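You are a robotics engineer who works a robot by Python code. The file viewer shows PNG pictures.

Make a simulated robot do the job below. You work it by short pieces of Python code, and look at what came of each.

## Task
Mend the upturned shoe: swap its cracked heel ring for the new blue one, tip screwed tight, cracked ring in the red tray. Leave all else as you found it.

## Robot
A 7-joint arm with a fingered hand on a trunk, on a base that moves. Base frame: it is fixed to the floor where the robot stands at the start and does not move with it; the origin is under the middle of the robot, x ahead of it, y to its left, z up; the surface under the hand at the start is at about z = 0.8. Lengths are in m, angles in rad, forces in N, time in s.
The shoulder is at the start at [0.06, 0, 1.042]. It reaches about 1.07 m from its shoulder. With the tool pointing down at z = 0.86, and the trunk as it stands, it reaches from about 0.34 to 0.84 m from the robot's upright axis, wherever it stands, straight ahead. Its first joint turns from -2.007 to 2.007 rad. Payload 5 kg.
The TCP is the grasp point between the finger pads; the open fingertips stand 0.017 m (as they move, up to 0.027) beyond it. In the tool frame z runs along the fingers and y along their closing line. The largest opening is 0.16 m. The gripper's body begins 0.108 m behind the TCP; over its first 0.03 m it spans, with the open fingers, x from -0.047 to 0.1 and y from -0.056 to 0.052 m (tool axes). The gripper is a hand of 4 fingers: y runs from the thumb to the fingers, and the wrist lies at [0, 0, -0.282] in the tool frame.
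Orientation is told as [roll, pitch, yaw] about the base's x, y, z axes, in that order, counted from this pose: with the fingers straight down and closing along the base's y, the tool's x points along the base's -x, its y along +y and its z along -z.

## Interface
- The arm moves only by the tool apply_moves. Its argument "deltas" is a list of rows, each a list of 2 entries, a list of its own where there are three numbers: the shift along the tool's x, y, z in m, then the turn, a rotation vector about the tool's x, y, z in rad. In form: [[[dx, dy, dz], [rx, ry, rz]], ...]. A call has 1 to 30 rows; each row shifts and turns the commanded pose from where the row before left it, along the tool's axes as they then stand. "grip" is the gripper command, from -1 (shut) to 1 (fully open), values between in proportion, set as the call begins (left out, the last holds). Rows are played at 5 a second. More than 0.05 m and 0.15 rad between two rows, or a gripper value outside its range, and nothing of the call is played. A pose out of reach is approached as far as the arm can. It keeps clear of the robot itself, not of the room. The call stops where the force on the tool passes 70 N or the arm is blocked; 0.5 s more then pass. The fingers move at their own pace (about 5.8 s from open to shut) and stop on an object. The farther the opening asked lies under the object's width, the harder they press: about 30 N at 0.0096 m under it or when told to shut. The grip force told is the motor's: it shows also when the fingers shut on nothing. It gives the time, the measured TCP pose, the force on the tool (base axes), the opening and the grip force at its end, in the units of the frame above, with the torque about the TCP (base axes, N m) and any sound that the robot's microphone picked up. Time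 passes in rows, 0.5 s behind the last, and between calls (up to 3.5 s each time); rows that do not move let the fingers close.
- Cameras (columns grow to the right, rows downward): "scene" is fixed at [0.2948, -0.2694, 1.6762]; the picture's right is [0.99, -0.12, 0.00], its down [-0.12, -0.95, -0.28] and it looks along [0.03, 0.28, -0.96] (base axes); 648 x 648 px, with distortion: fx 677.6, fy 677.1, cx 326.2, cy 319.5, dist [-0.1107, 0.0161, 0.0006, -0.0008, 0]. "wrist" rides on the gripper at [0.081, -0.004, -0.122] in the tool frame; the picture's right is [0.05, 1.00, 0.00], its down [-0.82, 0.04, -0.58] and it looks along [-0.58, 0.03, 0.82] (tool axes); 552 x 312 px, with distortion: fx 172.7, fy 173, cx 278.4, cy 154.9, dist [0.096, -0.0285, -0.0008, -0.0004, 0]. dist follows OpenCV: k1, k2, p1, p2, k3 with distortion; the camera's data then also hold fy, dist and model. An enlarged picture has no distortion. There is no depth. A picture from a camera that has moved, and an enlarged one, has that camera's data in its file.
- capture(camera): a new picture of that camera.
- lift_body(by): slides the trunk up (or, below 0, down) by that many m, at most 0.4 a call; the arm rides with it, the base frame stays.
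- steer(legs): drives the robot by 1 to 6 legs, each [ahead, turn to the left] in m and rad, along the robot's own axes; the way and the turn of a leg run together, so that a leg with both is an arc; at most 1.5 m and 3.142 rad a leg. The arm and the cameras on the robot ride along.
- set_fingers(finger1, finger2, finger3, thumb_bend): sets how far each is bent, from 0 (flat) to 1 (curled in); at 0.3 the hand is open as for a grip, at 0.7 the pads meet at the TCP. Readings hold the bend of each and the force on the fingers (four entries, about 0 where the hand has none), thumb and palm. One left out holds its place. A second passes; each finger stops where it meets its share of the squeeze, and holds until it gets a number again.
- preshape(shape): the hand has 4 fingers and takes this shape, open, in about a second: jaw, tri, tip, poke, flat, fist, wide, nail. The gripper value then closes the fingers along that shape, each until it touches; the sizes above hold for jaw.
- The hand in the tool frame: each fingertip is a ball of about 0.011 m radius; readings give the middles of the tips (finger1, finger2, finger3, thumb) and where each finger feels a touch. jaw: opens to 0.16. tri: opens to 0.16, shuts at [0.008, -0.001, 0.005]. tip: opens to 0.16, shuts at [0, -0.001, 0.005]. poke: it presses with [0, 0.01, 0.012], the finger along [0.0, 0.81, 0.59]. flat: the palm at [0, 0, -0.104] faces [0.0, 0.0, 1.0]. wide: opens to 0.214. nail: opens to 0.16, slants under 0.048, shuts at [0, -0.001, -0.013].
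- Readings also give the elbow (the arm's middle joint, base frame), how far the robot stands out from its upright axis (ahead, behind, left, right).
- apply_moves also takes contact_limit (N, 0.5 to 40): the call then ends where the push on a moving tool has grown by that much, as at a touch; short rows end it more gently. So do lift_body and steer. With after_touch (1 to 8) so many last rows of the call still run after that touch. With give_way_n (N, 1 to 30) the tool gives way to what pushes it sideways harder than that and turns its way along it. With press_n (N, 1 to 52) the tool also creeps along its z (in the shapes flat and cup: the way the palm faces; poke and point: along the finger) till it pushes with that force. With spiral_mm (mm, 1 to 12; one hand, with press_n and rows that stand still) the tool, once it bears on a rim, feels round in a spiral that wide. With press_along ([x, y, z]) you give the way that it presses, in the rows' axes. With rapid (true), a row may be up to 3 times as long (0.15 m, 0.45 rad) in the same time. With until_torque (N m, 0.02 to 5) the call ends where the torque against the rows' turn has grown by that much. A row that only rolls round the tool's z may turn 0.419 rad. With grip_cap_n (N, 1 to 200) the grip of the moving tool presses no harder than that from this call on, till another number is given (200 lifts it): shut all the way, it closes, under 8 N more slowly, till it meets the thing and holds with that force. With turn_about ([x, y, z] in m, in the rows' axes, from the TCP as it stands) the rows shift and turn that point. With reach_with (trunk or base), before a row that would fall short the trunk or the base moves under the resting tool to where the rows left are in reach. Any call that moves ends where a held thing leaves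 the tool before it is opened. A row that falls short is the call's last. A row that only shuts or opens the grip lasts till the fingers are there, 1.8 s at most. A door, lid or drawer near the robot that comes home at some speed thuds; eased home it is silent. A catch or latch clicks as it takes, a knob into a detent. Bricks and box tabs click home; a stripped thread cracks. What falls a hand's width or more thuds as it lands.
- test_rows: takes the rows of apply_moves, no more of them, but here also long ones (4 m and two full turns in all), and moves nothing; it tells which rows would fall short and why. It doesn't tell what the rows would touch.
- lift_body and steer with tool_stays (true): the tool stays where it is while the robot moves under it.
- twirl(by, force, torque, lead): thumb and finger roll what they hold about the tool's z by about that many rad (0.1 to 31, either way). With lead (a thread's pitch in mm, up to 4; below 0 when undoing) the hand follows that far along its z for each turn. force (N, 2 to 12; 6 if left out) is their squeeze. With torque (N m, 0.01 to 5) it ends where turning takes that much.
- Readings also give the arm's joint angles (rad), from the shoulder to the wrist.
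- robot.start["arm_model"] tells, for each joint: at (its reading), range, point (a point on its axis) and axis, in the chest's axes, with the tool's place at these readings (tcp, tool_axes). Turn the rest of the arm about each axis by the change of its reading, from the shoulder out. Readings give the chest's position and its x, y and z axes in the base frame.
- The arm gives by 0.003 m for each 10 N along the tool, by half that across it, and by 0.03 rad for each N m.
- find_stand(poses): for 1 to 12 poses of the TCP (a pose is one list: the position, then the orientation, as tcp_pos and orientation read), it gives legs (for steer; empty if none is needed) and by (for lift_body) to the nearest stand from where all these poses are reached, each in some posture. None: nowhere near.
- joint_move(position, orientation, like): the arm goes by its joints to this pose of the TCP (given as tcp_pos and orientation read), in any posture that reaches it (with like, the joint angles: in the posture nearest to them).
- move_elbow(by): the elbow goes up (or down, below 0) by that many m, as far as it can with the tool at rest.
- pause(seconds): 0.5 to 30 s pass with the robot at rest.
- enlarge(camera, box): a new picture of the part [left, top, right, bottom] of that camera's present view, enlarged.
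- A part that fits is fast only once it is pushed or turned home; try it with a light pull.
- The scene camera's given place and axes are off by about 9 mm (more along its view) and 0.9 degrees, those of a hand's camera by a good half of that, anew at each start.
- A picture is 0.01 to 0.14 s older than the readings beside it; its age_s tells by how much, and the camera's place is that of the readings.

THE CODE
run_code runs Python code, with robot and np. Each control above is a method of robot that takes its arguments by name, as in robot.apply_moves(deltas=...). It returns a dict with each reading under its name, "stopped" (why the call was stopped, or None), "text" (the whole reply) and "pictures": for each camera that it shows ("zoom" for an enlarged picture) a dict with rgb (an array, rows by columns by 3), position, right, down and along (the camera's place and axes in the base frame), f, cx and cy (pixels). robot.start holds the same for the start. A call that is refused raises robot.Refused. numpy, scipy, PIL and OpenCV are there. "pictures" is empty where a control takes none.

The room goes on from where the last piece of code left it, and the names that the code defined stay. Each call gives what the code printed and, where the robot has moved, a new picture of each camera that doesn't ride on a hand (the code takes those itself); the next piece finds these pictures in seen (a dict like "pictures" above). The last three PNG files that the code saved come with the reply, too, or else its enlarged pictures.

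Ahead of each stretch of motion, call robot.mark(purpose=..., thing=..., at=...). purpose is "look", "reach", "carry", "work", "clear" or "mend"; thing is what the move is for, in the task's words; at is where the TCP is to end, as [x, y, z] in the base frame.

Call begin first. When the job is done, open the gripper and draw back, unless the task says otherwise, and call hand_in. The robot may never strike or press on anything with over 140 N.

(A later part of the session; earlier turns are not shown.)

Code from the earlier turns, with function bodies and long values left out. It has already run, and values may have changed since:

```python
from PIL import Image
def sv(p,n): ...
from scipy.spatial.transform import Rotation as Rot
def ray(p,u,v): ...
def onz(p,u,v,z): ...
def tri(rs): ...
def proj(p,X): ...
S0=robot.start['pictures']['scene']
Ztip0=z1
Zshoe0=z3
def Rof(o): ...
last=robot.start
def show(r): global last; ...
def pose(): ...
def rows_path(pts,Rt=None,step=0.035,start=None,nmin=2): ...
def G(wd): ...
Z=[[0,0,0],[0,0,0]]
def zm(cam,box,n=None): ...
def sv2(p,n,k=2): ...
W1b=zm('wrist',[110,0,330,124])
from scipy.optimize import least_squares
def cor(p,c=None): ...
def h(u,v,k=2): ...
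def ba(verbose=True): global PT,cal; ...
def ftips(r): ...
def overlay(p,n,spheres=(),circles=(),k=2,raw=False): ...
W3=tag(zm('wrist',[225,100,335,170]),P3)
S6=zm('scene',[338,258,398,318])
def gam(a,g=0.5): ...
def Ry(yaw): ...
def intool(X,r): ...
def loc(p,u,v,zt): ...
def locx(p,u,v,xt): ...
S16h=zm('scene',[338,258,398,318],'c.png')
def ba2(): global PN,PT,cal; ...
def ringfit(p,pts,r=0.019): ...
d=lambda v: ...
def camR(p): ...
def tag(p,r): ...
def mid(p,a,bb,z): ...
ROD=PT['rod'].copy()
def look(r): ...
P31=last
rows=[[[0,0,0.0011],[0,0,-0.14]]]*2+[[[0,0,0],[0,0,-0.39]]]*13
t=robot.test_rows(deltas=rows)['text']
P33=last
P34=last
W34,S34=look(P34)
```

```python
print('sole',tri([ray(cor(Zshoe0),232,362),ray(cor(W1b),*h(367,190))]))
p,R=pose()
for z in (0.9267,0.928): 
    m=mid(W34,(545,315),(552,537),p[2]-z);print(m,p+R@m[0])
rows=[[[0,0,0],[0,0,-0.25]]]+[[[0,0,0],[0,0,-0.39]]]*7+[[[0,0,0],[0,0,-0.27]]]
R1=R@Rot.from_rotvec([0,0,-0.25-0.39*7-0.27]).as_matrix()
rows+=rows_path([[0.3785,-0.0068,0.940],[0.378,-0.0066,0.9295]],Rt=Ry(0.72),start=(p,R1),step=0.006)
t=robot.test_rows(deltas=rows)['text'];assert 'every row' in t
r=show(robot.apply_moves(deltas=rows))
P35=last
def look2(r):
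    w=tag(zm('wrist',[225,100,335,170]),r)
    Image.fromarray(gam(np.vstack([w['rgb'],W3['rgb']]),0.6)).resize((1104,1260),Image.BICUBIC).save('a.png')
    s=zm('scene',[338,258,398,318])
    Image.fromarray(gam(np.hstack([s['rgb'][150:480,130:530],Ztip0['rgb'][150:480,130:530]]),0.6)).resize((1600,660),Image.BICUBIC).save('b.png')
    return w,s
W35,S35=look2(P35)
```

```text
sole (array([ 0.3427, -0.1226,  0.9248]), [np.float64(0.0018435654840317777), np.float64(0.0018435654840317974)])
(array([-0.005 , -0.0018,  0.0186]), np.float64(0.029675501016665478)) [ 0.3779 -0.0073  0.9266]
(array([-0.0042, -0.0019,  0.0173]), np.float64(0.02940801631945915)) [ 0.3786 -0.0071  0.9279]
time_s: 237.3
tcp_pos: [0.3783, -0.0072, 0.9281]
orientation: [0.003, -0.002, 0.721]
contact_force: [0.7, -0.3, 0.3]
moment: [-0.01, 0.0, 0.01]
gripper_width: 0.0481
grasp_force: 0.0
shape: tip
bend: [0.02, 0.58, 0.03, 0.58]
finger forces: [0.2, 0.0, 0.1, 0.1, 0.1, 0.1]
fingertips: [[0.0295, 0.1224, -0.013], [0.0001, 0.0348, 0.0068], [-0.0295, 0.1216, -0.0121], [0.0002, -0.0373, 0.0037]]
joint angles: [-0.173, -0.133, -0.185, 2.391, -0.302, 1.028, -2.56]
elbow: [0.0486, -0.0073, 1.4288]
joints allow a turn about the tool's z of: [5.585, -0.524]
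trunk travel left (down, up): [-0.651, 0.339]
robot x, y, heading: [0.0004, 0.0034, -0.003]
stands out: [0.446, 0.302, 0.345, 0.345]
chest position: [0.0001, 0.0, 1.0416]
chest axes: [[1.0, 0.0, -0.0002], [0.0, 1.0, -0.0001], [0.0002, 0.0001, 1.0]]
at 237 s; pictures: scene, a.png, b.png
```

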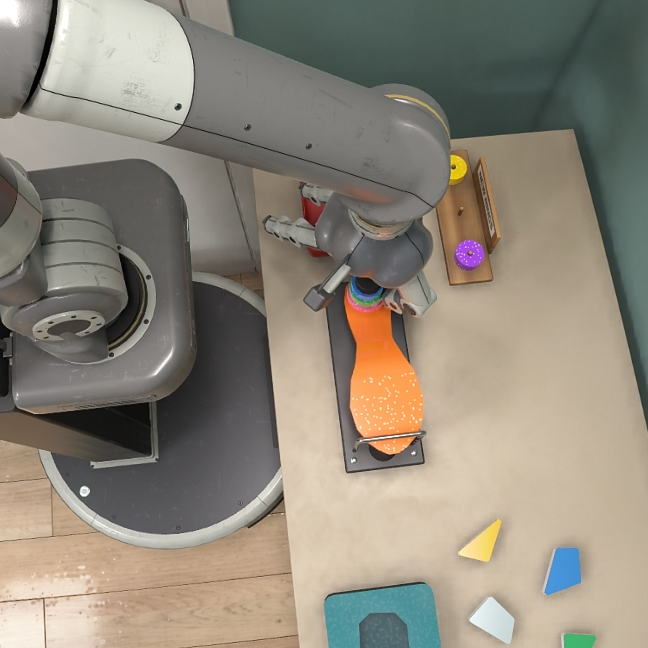

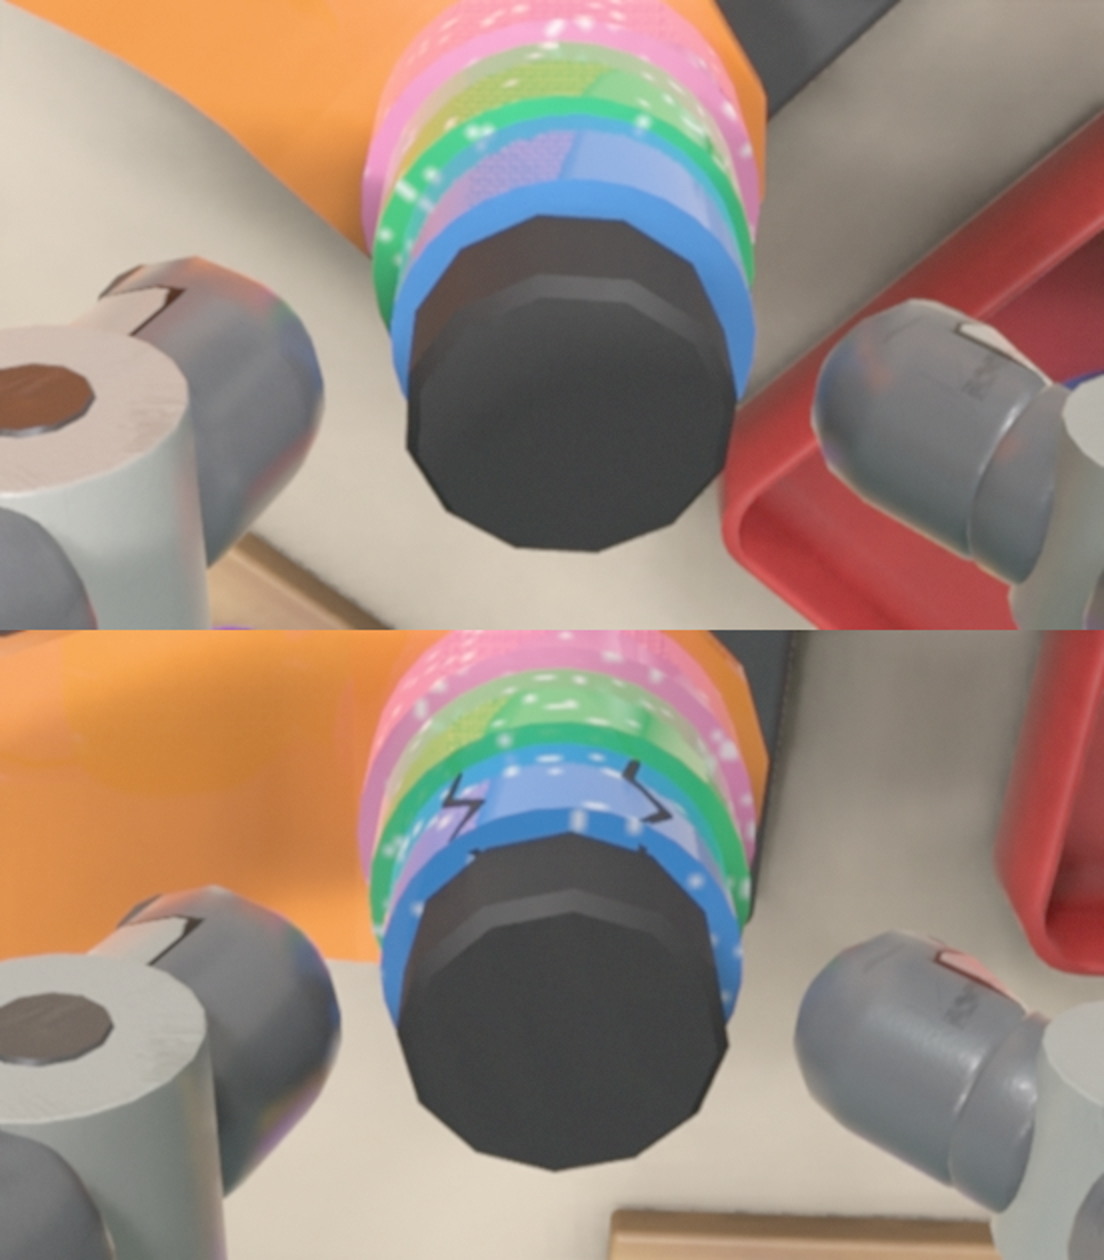

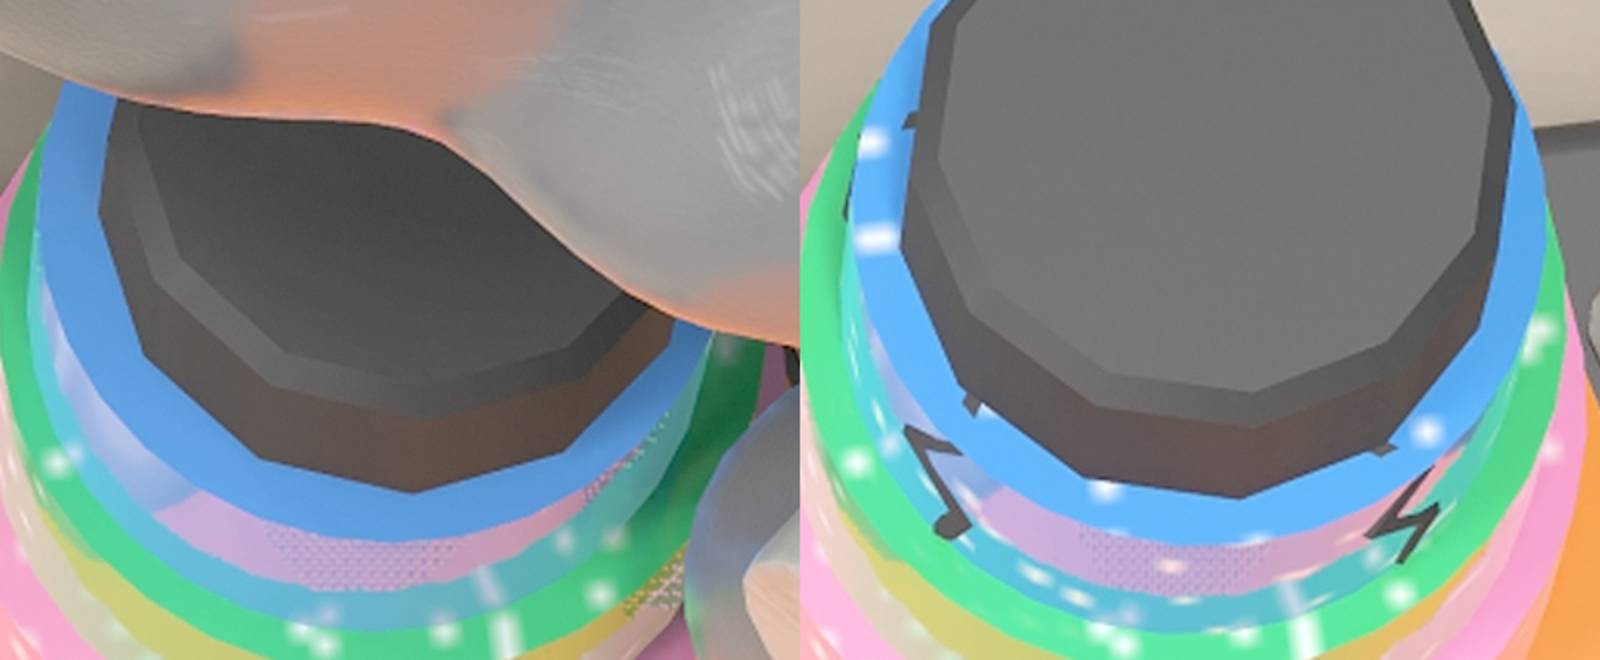

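```python
def brief(r):
    global last
    last=r
    print({k:r.get(k) for k in('time_s','tcp_pos','orientation','contact_force','moment','gripper_width','finger forces','touch','stopped')})
    for l in r['text'].split('\n'):
        if 'sound' in l or 'heard' in l: print(l)
    return r
robot.mark(purpose='work',thing='heel tip',at=[0.378,-0.0067,0.929])
def roll(a,n): return [[[0,0,0],[0,0,a/n]]]*n
def back(a):
    brief(robot.apply_moves(deltas=[Z]+roll(-a,int(np.ceil(a/0.4))),grip=G(0.045)))
brief(robot.apply_moves(deltas=[Z,Z],grip=-1,grip_cap_n=9))
r=brief(robot.apply_moves(deltas=roll(2.86,11),until_torque=0.15))
if not r['stopped']:
    brief(robot.apply_moves(deltas=[Z],grip=G(0.045)))
    brief(robot.apply_moves(deltas=roll(-np.pi,8)))
P36=last
W36,S36=look2(P36)
```

```text
{'time_s': 239.2, 'tcp_pos': [0.3783, -0.0074, 0.9279], 'orientation': [0.003, -0.004, 0.719], 'contact_force': [0.7, 0.7, -0.6], 'moment': [0.0, -0.01, -0.03], 'gripper_width': 0.0287, 'finger forces': [0.0, 7.5, 0.0, 0.1, 8.2, 0.0], 'touch': [None, [0.0005, 0.016, 0.0033], None, [-0.0001, -0.0171, 0.0039]], 'stopped': None}
{'time_s': 241.8, 'tcp_pos': [0.377, -0.0061, 0.929], 'orientation': [0.0, -0.001, -2.145], 'contact_force': [2.7, -1.8, -0.3], 'moment': [0.0, 0.02, 0.03], 'gripper_width': 0.0281, 'finger forces': [0.0, 9.0, 0.0, 0.1, 6.2, 0.0], 'touch': [None, [0.0002, 0.0169, 0.0055], None, [-0.0002, -0.0159, 0.0034]], 'stopped': None}
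{'time_s': 243.3, 'tcp_pos': [0.3776, -0.0036, 0.9306], 'orientation': [-0.002, 0.0, -2.137], 'contact_force': [0.2, -0.5, -0.5], 'moment': [0.01, 0.05, -0.01], 'gripper_width': 0.0439, 'finger forces': [0.1, 0.0, 0.1, 0.0, 0.0, 0.0], 'touch': None, 'stopped': None}
{'time_s': 245.4, 'tcp_pos': [0.3778, -0.0057, 0.9295], 'orientation': [0.005, -0.005, 1.008], 'contact_force': [0.5, 0.0, -0.3], 'moment': [0.01, 0.0, 0.0], 'gripper_width': 0.0439, 'finger forces': [0.0, 0.0, 0.0, 0.0, 0.1, 0.1], 'touch': None, 'stopped': None}
at 245 s; pictures: scene, a.png, b.png
```

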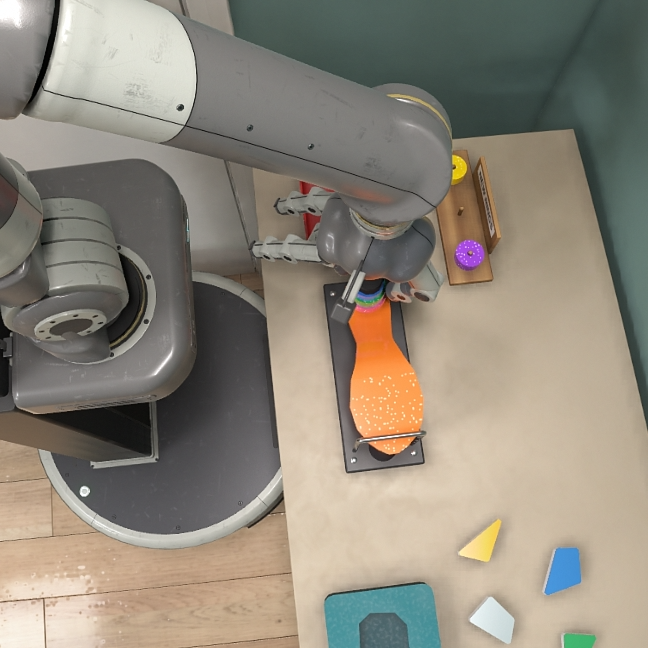

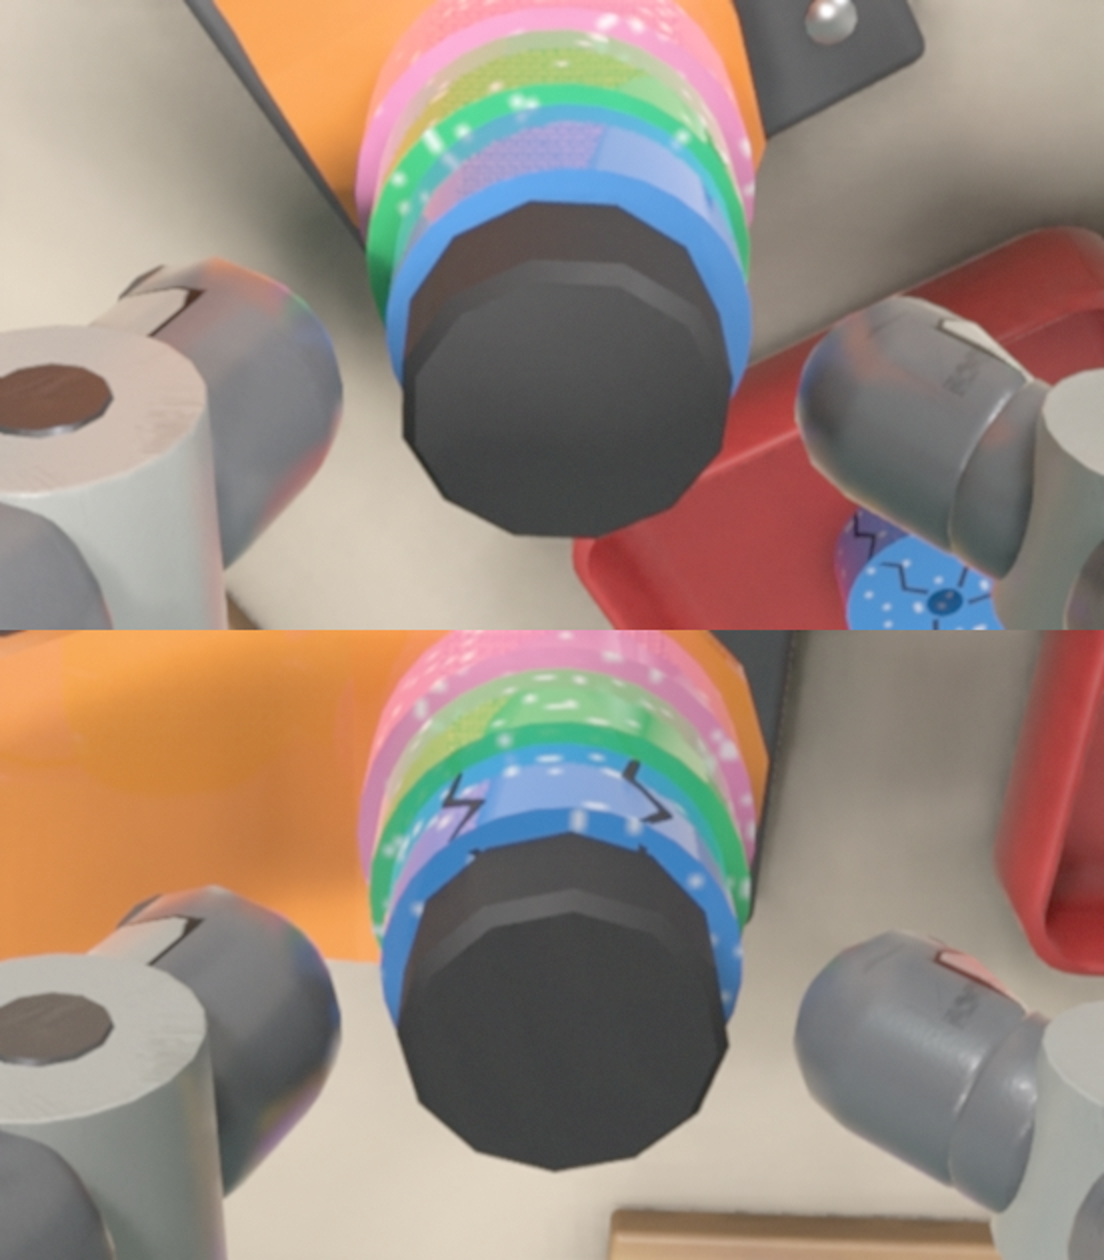

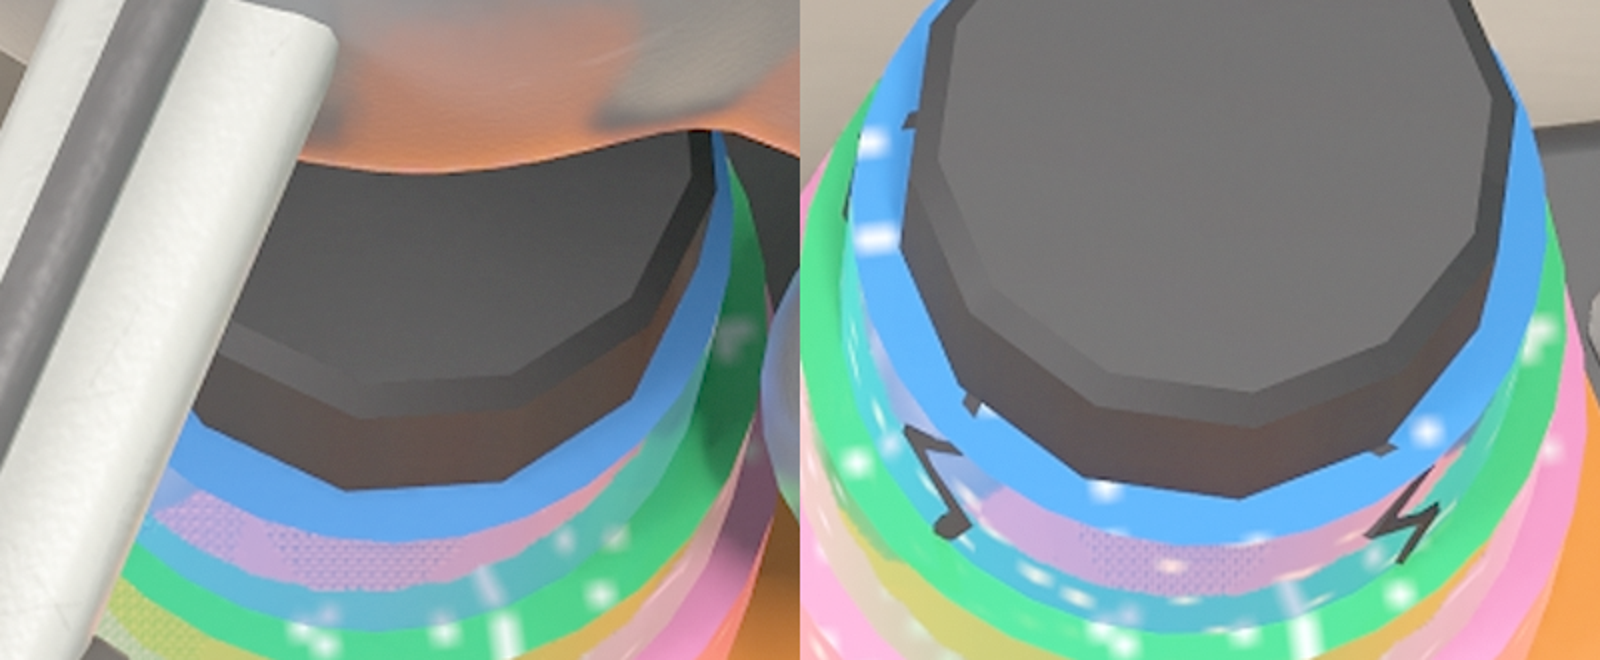

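```python
p,R=pose()
brief(robot.apply_moves(deltas=[d([0.0003,-0.0008,-0.0007]),Z],grip=-1,grip_cap_n=9))
r=brief(robot.apply_moves(deltas=roll(np.pi,12),until_torque=0.15))
if not r['stopped']:
    brief(robot.apply_moves(deltas=[Z],grip=G(0.045)))
    brief(robot.apply_moves(deltas=roll(-np.pi,8)))
P37=last
W37,S37=look2(P37)
```

```text
{'time_s': 246.3, 'tcp_pos': [0.3782, -0.0068, 0.9282], 'orientation': [0.007, -0.001, 1.003], 'contact_force': [0.2, 1.0, 0.6], 'moment': [0.01, -0.03, 0.0], 'gripper_width': 0.0289, 'finger forces': [0.0, 1.0, 0.1, 0.1, 1.4, 0.1], 'touch': [None, [0.0, 0.0169, 0.0049], None, [0.0003, -0.0156, 0.004]], 'stopped': None}
{'time_s': 249.1, 'tcp_pos': [0.3775, -0.006, 0.929], 'orientation': [0.002, 0.0, -2.142], 'contact_force': [2.6, 0.9, -0.3], 'moment': [0.0, 0.01, 0.05], 'gripper_width': 0.0279, 'finger forces': [0.1, 8.9, 0.0, 0.1, 6.4, 0.1], 'touch': [None, [-0.0004, 0.0169, 0.0047], None, [-0.0004, -0.0157, 0.0038]], 'stopped': None}
{'time_s': 250.6, 'tcp_pos': [0.3765, -0.0069, 0.9297], 'orientation': [0.001, 0.002, -2.138], 'contact_force': [0.3, 0.4, 0.8], 'moment': [0.01, 0.01, 0.01], 'gripper_width': 0.0454, 'finger forces': [0.0, 0.0, 0.0, 0.1, 0.1, 0.0], 'touch': None, 'stopped': None}
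{'time_s': 252.7, 'tcp_pos': [0.3777, -0.0052, 0.9284], 'orientation': [0.008, -0.002, 1.006], 'contact_force': [-1.1, 0.7, 0.2], 'moment': [0.03, 0.0, -0.01], 'gripper_width': 0.0454, 'finger forces': [0.0, 0.1, 0.0, 0.0, 0.1, 0.1], 'touch': None, 'stopped': None}
at 253 s; pictures: scene, a.png, b.png
```

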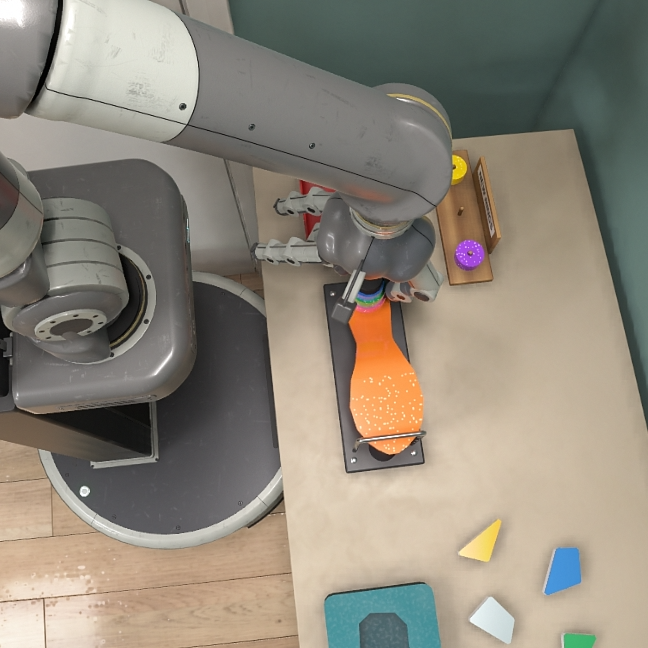

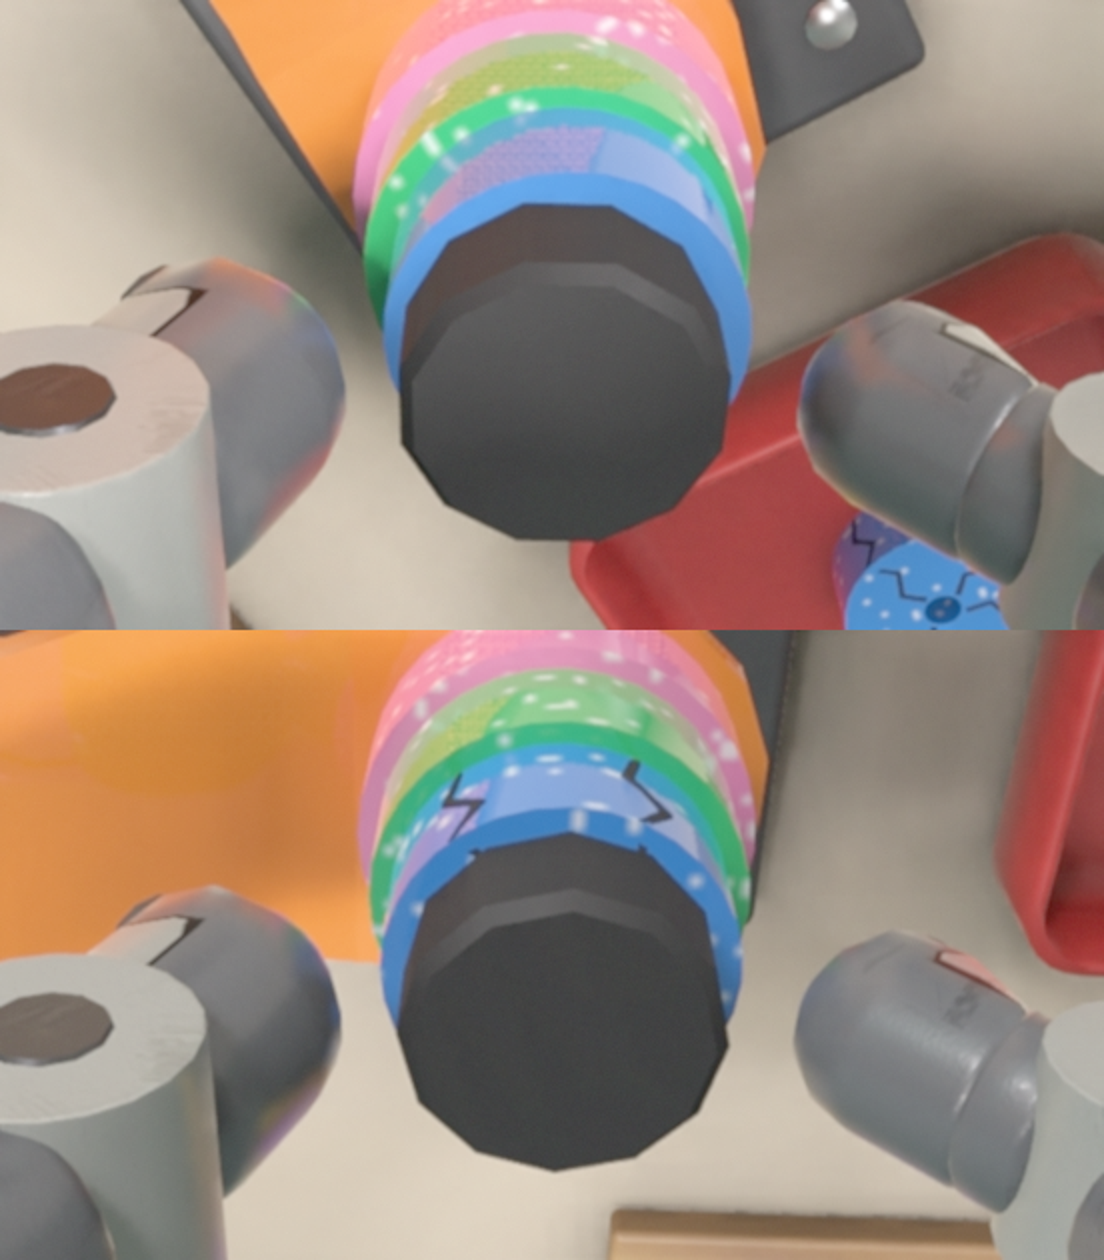

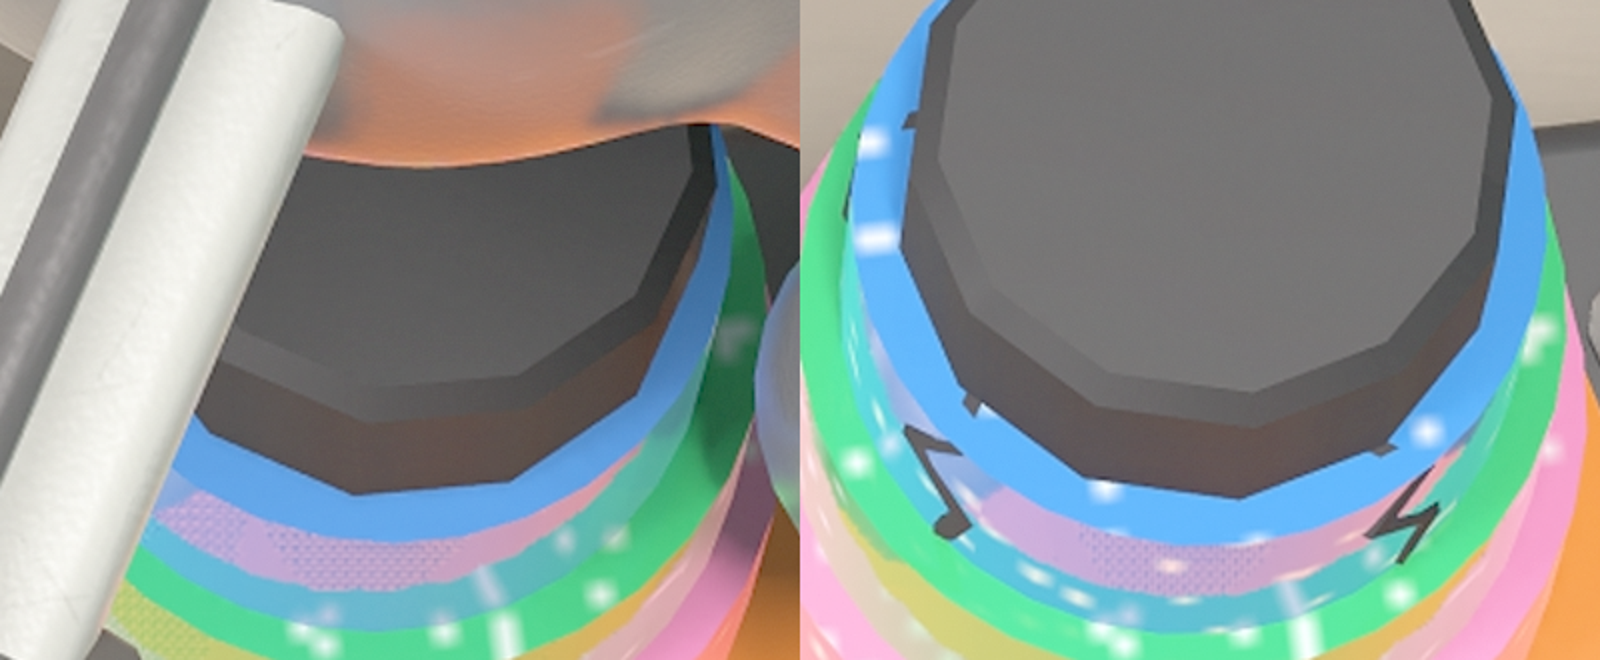

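```python
p,R=pose()
brief(robot.apply_moves(deltas=[d([0.0004,-0.0008,0]),Z,Z,Z],grip=-1,grip_cap_n=15))
r=brief(robot.apply_moves(deltas=roll(3.2,27),until_torque=0.2))
P38=last
print(r['text'])
W38,S38=look2(P38)
```

```text
{'time_s': 254.8, 'tcp_pos': [0.378, -0.0077, 0.9277], 'orientation': [0.008, -0.002, 0.997], 'contact_force': [2.5, 0.1, 0.5], 'moment': [0.01, 0.02, -0.04], 'gripper_width': 0.0276, 'finger forces': [0.0, 13.2, 0.0, 0.0, 14.9, 0.0], 'touch': [None, [-0.0006, 0.0168, 0.0064], None, [-0.0001, -0.0163, 0.0037]], 'stopped': None}
{'time_s': 260.7, 'tcp_pos': [0.3781, -0.0062, 0.929], 'orientation': [0.002, 0.002, -2.201], 'contact_force': [1.3, 3.9, 0.8], 'moment': [0.01, -0.01, 0.1], 'gripper_width': 0.0275, 'finger forces': [0.0, 13.6, 0.1, 0.0, 15.5, 0.1], 'touch': [None, [0.0001, 0.0166, 0.006], None, [-0.0002, -0.0161, 0.0037]], 'stopped': None}
time_s: 260.7
tcp_pos: [0.3781, -0.0062, 0.929]
orientation: [0.002, 0.002, -2.201]
contact_force: [1.3, 3.9, 0.8]
moment: [0.01, -0.01, 0.1]
gripper_width: 0.0275
grasp_force: 14.9
shape: tip
bend: [0.26, 0.63, 0.27, 0.63]
finger forces: [0.0, 13.6, 0.1, 0.0, 15.5, 0.1]
fingertips: [[0.0301, 0.095, 0.0042], [-0.0008, 0.0233, 0.0064], [-0.0301, 0.0949, 0.0047], [0.0001, -0.0265, 0.0035]]
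touch: [-, [0.0001, 0.0166, 0.006], -, [-0.0002, -0.0161, 0.0037]]
joint angles: [0.068, -0.131, 0.044, 2.393, -0.264, 1.023, 0.325]
elbow: [0.0501, 0.0027, 1.4319]
joints allow a turn about the tool's z of: [2.793, -3.316]
trunk travel left (down, up): [-0.651, 0.339]
robot x, y, heading: [0.0004, 0.0034, -0.003]
stands out: [0.489, 0.302, 0.345, 0.345]
chest position: [-0.0001, 0.0002, 1.0417]
chest axes: [[1.0, 0.0, 0.0], [0.0, 1.0, -0.0003], [0.0, 0.0003, 1.0]]
at 261 s; pictures: scene, a.png, b.png
```

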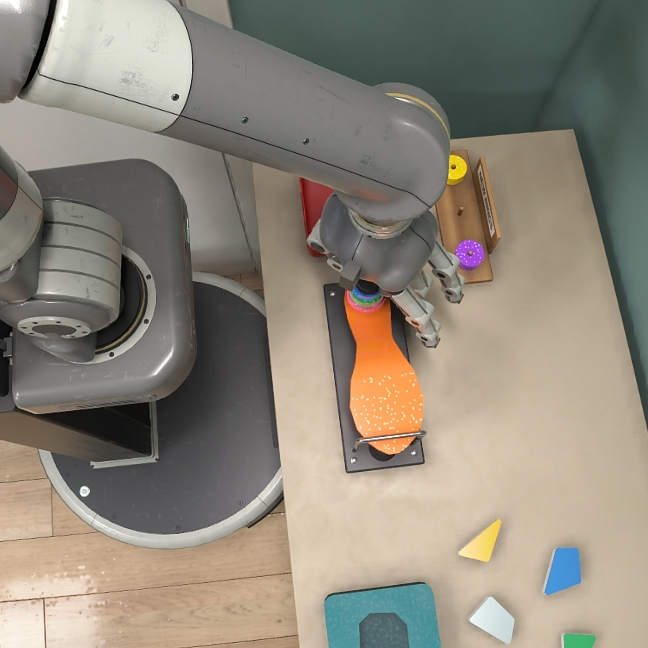

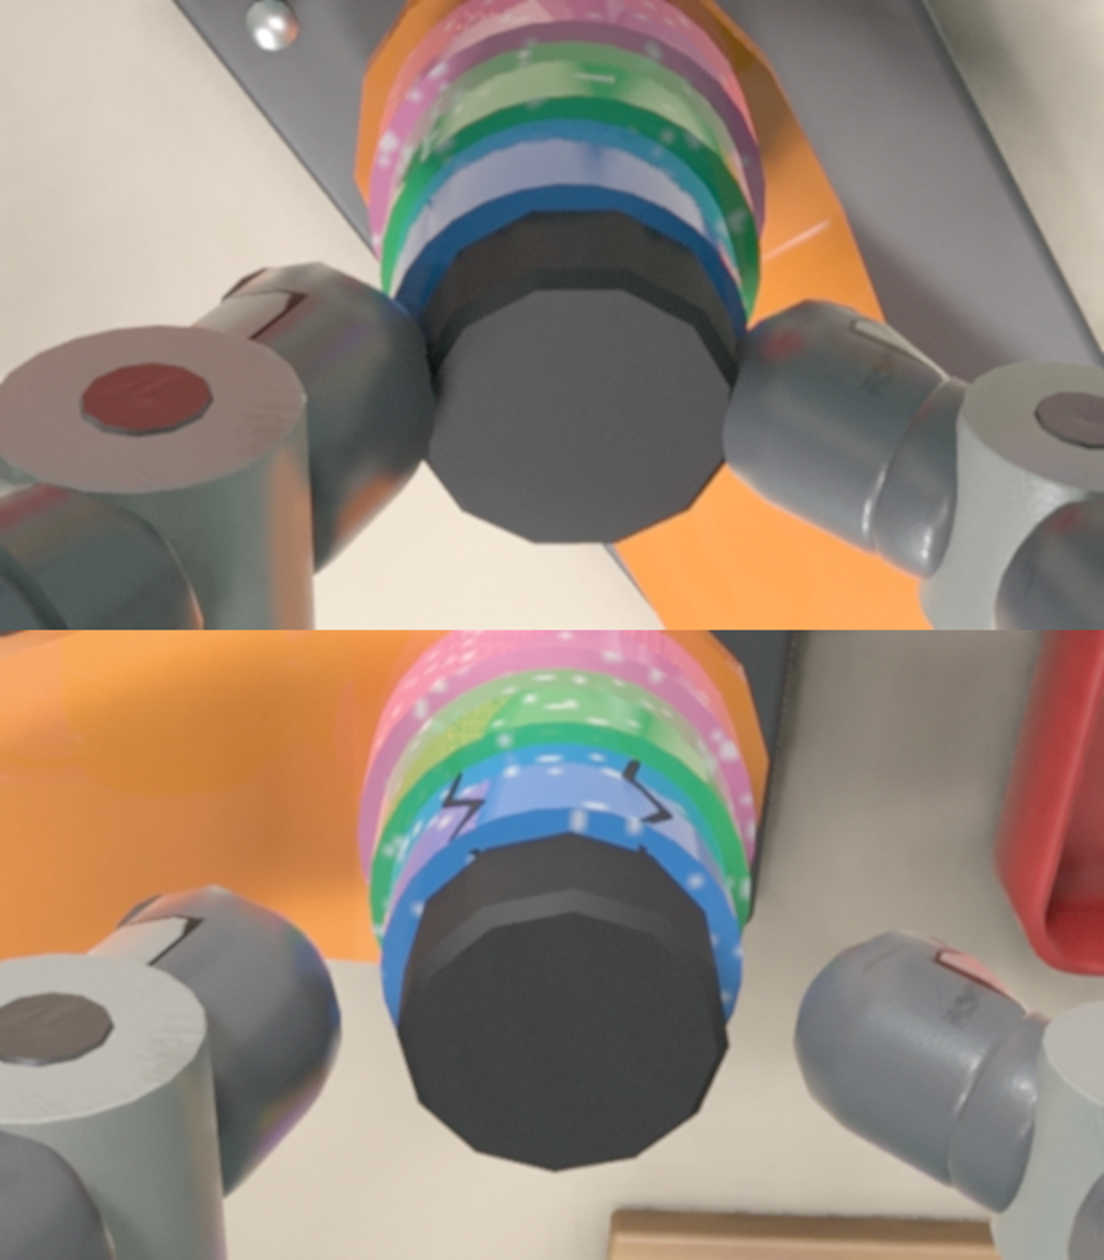

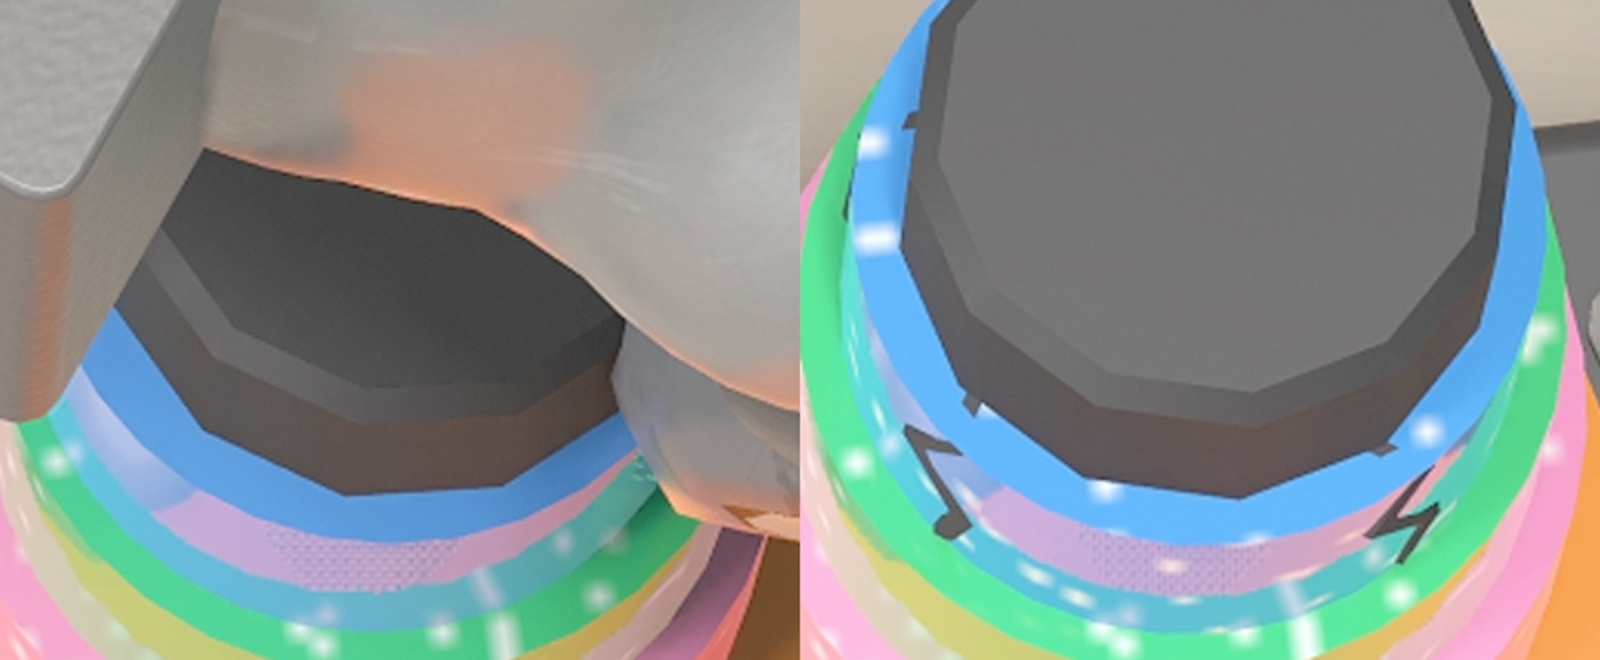

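```python
brief(robot.apply_moves(deltas=[Z],grip=G(0.044)))
brief(robot.apply_moves(deltas=roll(-np.pi/2-0.03,5)))
brief(robot.apply_moves(deltas=[Z,Z],grip=-1,grip_cap_n=16))
r=brief(robot.apply_moves(deltas=roll(1.6,24),until_torque=0.28))
P39=last
print(r['text'])
W39,S39=look2(P39)
```

```text
{'time_s': 262.2, 'tcp_pos': [0.3779, -0.0071, 0.9284], 'orientation': [0.002, 0.001, -2.197], 'contact_force': [0.3, -0.2, -0.5], 'moment': [0.02, -0.01, -0.02], 'gripper_width': 0.0429, 'finger forces': [0.1, 0.0, 0.1, 0.0, 0.0, 0.0], 'touch': None, 'stopped': None}
{'time_s': 263.7, 'tcp_pos': [0.3787, -0.0081, 0.9284], 'orientation': [0.003, 0.003, -0.595], 'contact_force': [-0.2, 0.1, -0.1], 'moment': [-0.05, -0.01, 0.0], 'gripper_width': 0.0429, 'finger forces': [0.0, 0.0, 0.0, 0.0, 0.0, 0.1], 'touch': None, 'stopped': None}
{'time_s': 265.9, 'tcp_pos': [0.3787, -0.0079, 0.9284], 'orientation': [0.003, 0.003, -0.601], 'contact_force': [0.3, -0.3, -0.4], 'moment': [0.03, -0.01, 0.04], 'gripper_width': 0.0281, 'finger forces': [0.0, 14.4, 0.0, 0.0, 14.0, 0.1], 'touch': [None, [0.0004, 0.0166, 0.0044], None, [-0.0005, -0.0142, 0.004]], 'stopped': None}
{'time_s': 273.1, 'tcp_pos': [0.3767, -0.008, 0.9296], 'orientation': [-0.002, -0.002, -2.192], 'contact_force': [-4.3, -1.4, -0.1], 'moment': [-0.04, 0.01, 0.19], 'gripper_width': 0.0276, 'finger forces': [0.0, 12.4, 0.0, 0.0, 17.6, 0.0], 'touch': [None, [0.0013, 0.0158, 0.006], None, [0.0013, -0.0162, 0.0045]], 'stopped': None}
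time_s: 273.1
tcp_pos: [0.3767, -0.008, 0.9296]
orientation: [-0.002, -0.002, -2.192]
contact_force: [-4.3, -1.4, -0.1]
moment: [-0.04, 0.01, 0.19]
gripper_width: 0.0276
grasp_force: 16.3
shape: tip
bend: [0.16, 0.64, 0.26, 0.63]
finger forces: [0.0, 12.4, 0.0, 0.0, 17.6, 0.0]
fingertips: [[0.0303, 0.1062, 0.0003], [0.0005, 0.0244, 0.0057], [-0.0304, 0.0945, 0.0049], [0.0002, -0.0261, 0.0037]]
touch: [-, [0.0013, 0.0158, 0.006], -, [0.0013, -0.0162, 0.0045]]
joint angles: [0.07, -0.127, 0.04, 2.389, -0.269, 1.031, 0.311]
elbow: [0.0512, 0.0009, 1.4316]
joints allow a turn about the tool's z of: [2.793, -3.316]
trunk travel left (down, up): [-0.651, 0.339]
robot x, y, heading: [0.0004, 0.0034, -0.003]
stands out: [0.499, 0.302, 0.345, 0.345]
chest position: [-0.0005, -0.0002, 1.0416]
chest axes: [[1.0, 0.0002, 0.0004], [-0.0002, 1.0, 0.0001], [-0.0004, -0.0001, 1.0]]
at 273 s; pictures: scene, a.png, b.png
```

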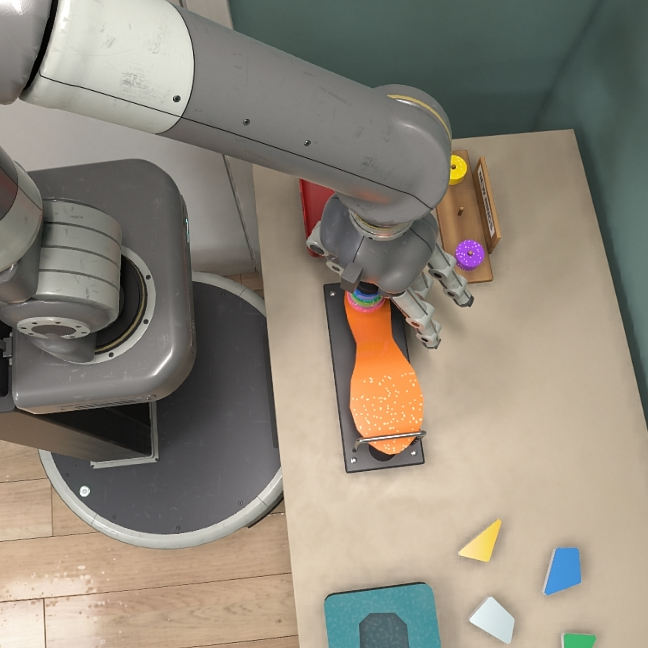

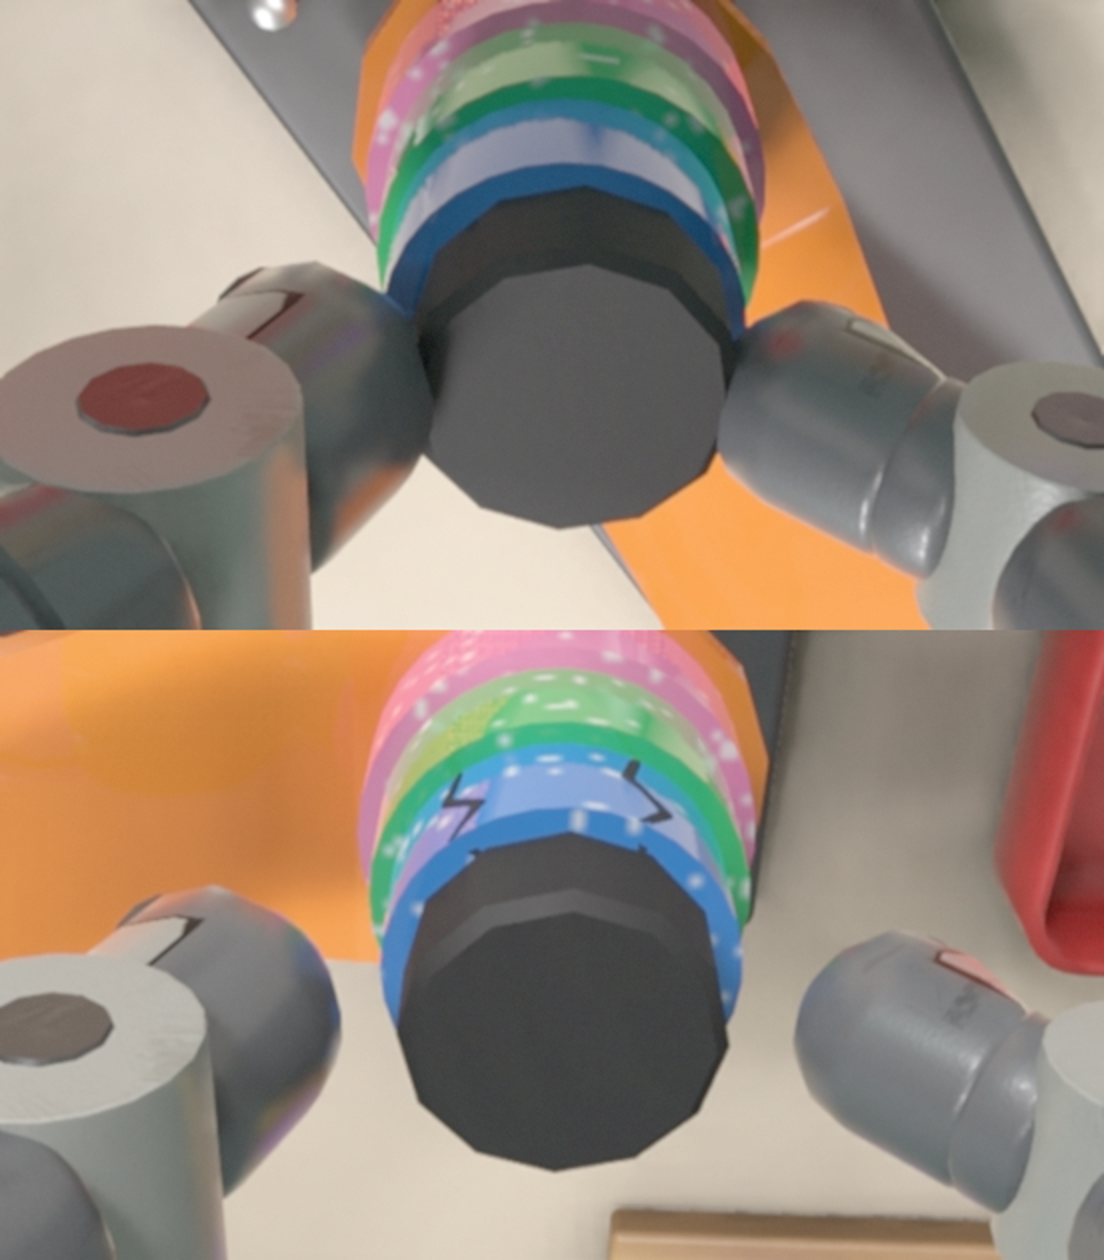

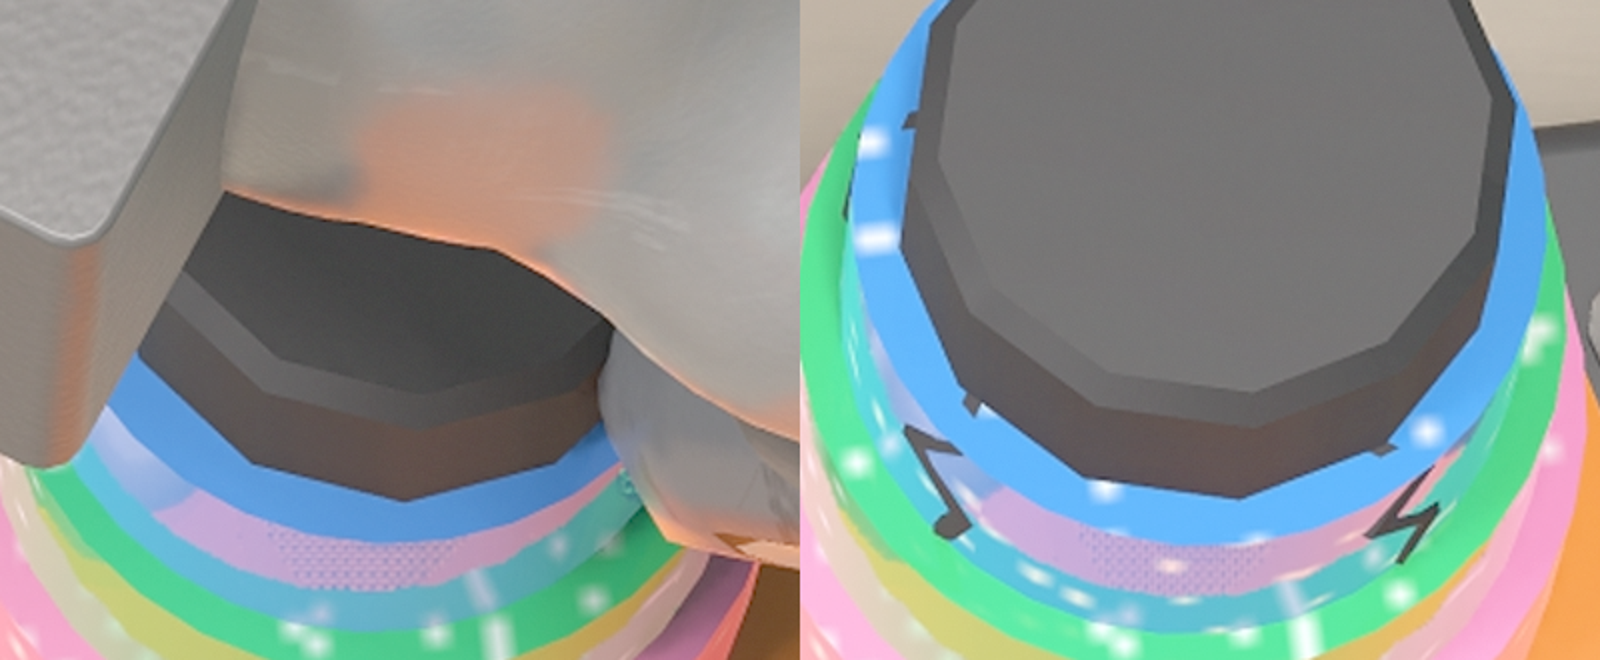

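```python
from scipy.ndimage import map_coordinates
def edgepts(s,x0,x1):
    B=s['rgb'][:,:,2].astype(float);out=[]
    for u in range(x0,x1):
        v0=int(250+np.sqrt(max(0,149**2-(u-330)**2)))
        col=B[v0-22:v0+9,u]
        g=np.diff(col);k=int(np.argmax(g))
        if k<5 or k>len(col)-6: continue
        lo,hi=col[k-4],col[k+5]
        if hi-lo<60 or s['rgb'][v0-22+k+3,u,0]>90: continue
        w=(col[k-3:k+5]-lo)/(hi-lo)
        out.append((u,v0-22+k+4.5-w.sum()))
    return out
def fit12(s,x0,x1,cxy):
    E=edgepts(s,x0,x1);q=cor(s);rs=[ray(q,u,v) for u,v in E];o=rs[0][0];D=np.array([r[1] for r in rs])
    def res(x):
        P=o+D*((x[0]-o[2])/D[:,2])[:,None];v=P[:,:2]-cxy
        a=(np.arctan2(v[:,1],v[:,0])-x[1])%(np.pi/6)-np.pi/12
        return (np.linalg.norm(v,axis=1)*np.cos(a)-0.016)*1000
    best=min((least_squares(res,[0.913,ph],loss='soft_l1',f_scale=0.03,x_scale=[.001,.01]) for ph in np.arange(0,0.52,0.1)),key=lambda s:s.cost)
    return round(best.x[0]*1000,3),round(np.degrees(best.x[1])%30,1),round(np.median(abs(best.fun)),3),len(E)
cxy=onz(cor(S16h),333,229,ROD[2])[:2]
for n,s in dict(orig=Ztip0,S6=S6,S35=S35,S36=S36,S37=S37,S38=S38,S39=S39).items(): print(n,fit12(s,245,415,cxy))
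```

```text
orig (np.float64(913.199), np.float64(0.6), np.float64(0.035), 153)
S6 (np.float64(916.688), np.float64(29.8), np.float64(0.032), 170)
S35 (np.float64(914.496), np.float64(24.9), np.float64(0.037), 170)
S36 (np.float64(914.012), np.float64(12.5), np.float64(0.036), 170)
S37 (np.float64(913.529), np.float64(14.1), np.float64(0.041), 170)
S38 (np.float64(913.2), np.float64(12.5), np.float64(0.038), 170)
S39 (np.float64(913.117), np.float64(23.7), np.float64(0.034), 165)
at 273 s; pictures: none, as the robot has not moved
```

```python
robot.mark(purpose='clear',thing='heel tip',at=[0.47,0.0,1.07])
brief(robot.apply_moves(deltas=[Z],grip=G(0.055)))
p,R=pose()
rows=rows_path([p+[0,0,0.05],[0.41,-0.004,1.04],[0.47,0.0,1.07]],Rt=R)
t=robot.test_rows(deltas=rows)['text'];assert 'every row' in t
brief(robot.apply_moves(deltas=rows,grip=G(0.11)))
S40=zm('scene',[338,258,398,318],'a.png');print(fit12(S40,245,415,cxy))
zm('scene',[285,145,405,265],'b.png')
Sf=robot.capture(camera='scene')['pictures']['scene']
Image.fromarray(np.hstack([S0['rgb'],Sf['rgb']])).save('c.png')
```

```text
{'time_s': 275.4, 'tcp_pos': [0.3768, -0.008, 0.9296], 'orientation': [-0.002, -0.002, -2.192], 'contact_force': [-0.4, -0.6, -0.9], 'moment': [-0.02, 0.01, -0.02], 'gripper_width': 0.0542, 'finger forces': [0.0, 0.1, 0.1, 0.1, 0.0, 0.0], 'touch': None, 'stopped': None}
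{'time_s': 277.2, 'tcp_pos': [0.4706, -0.0011, 1.0682], 'orientation': [-0.007, -0.006, -2.2], 'contact_force': [0.5, 0.7, -0.4], 'moment': [-0.01, 0.03, 0.04], 'gripper_width': 0.1085, 'finger forces': [0.1, 0.1, 0.0, 0.1, 0.1, 0.0], 'touch': None, 'stopped': None}
(np.float64(913.184), np.float64(24.4), np.float64(0.032), 167)
at 277 s; pictures: scene, a.png, b.png, c.png
```

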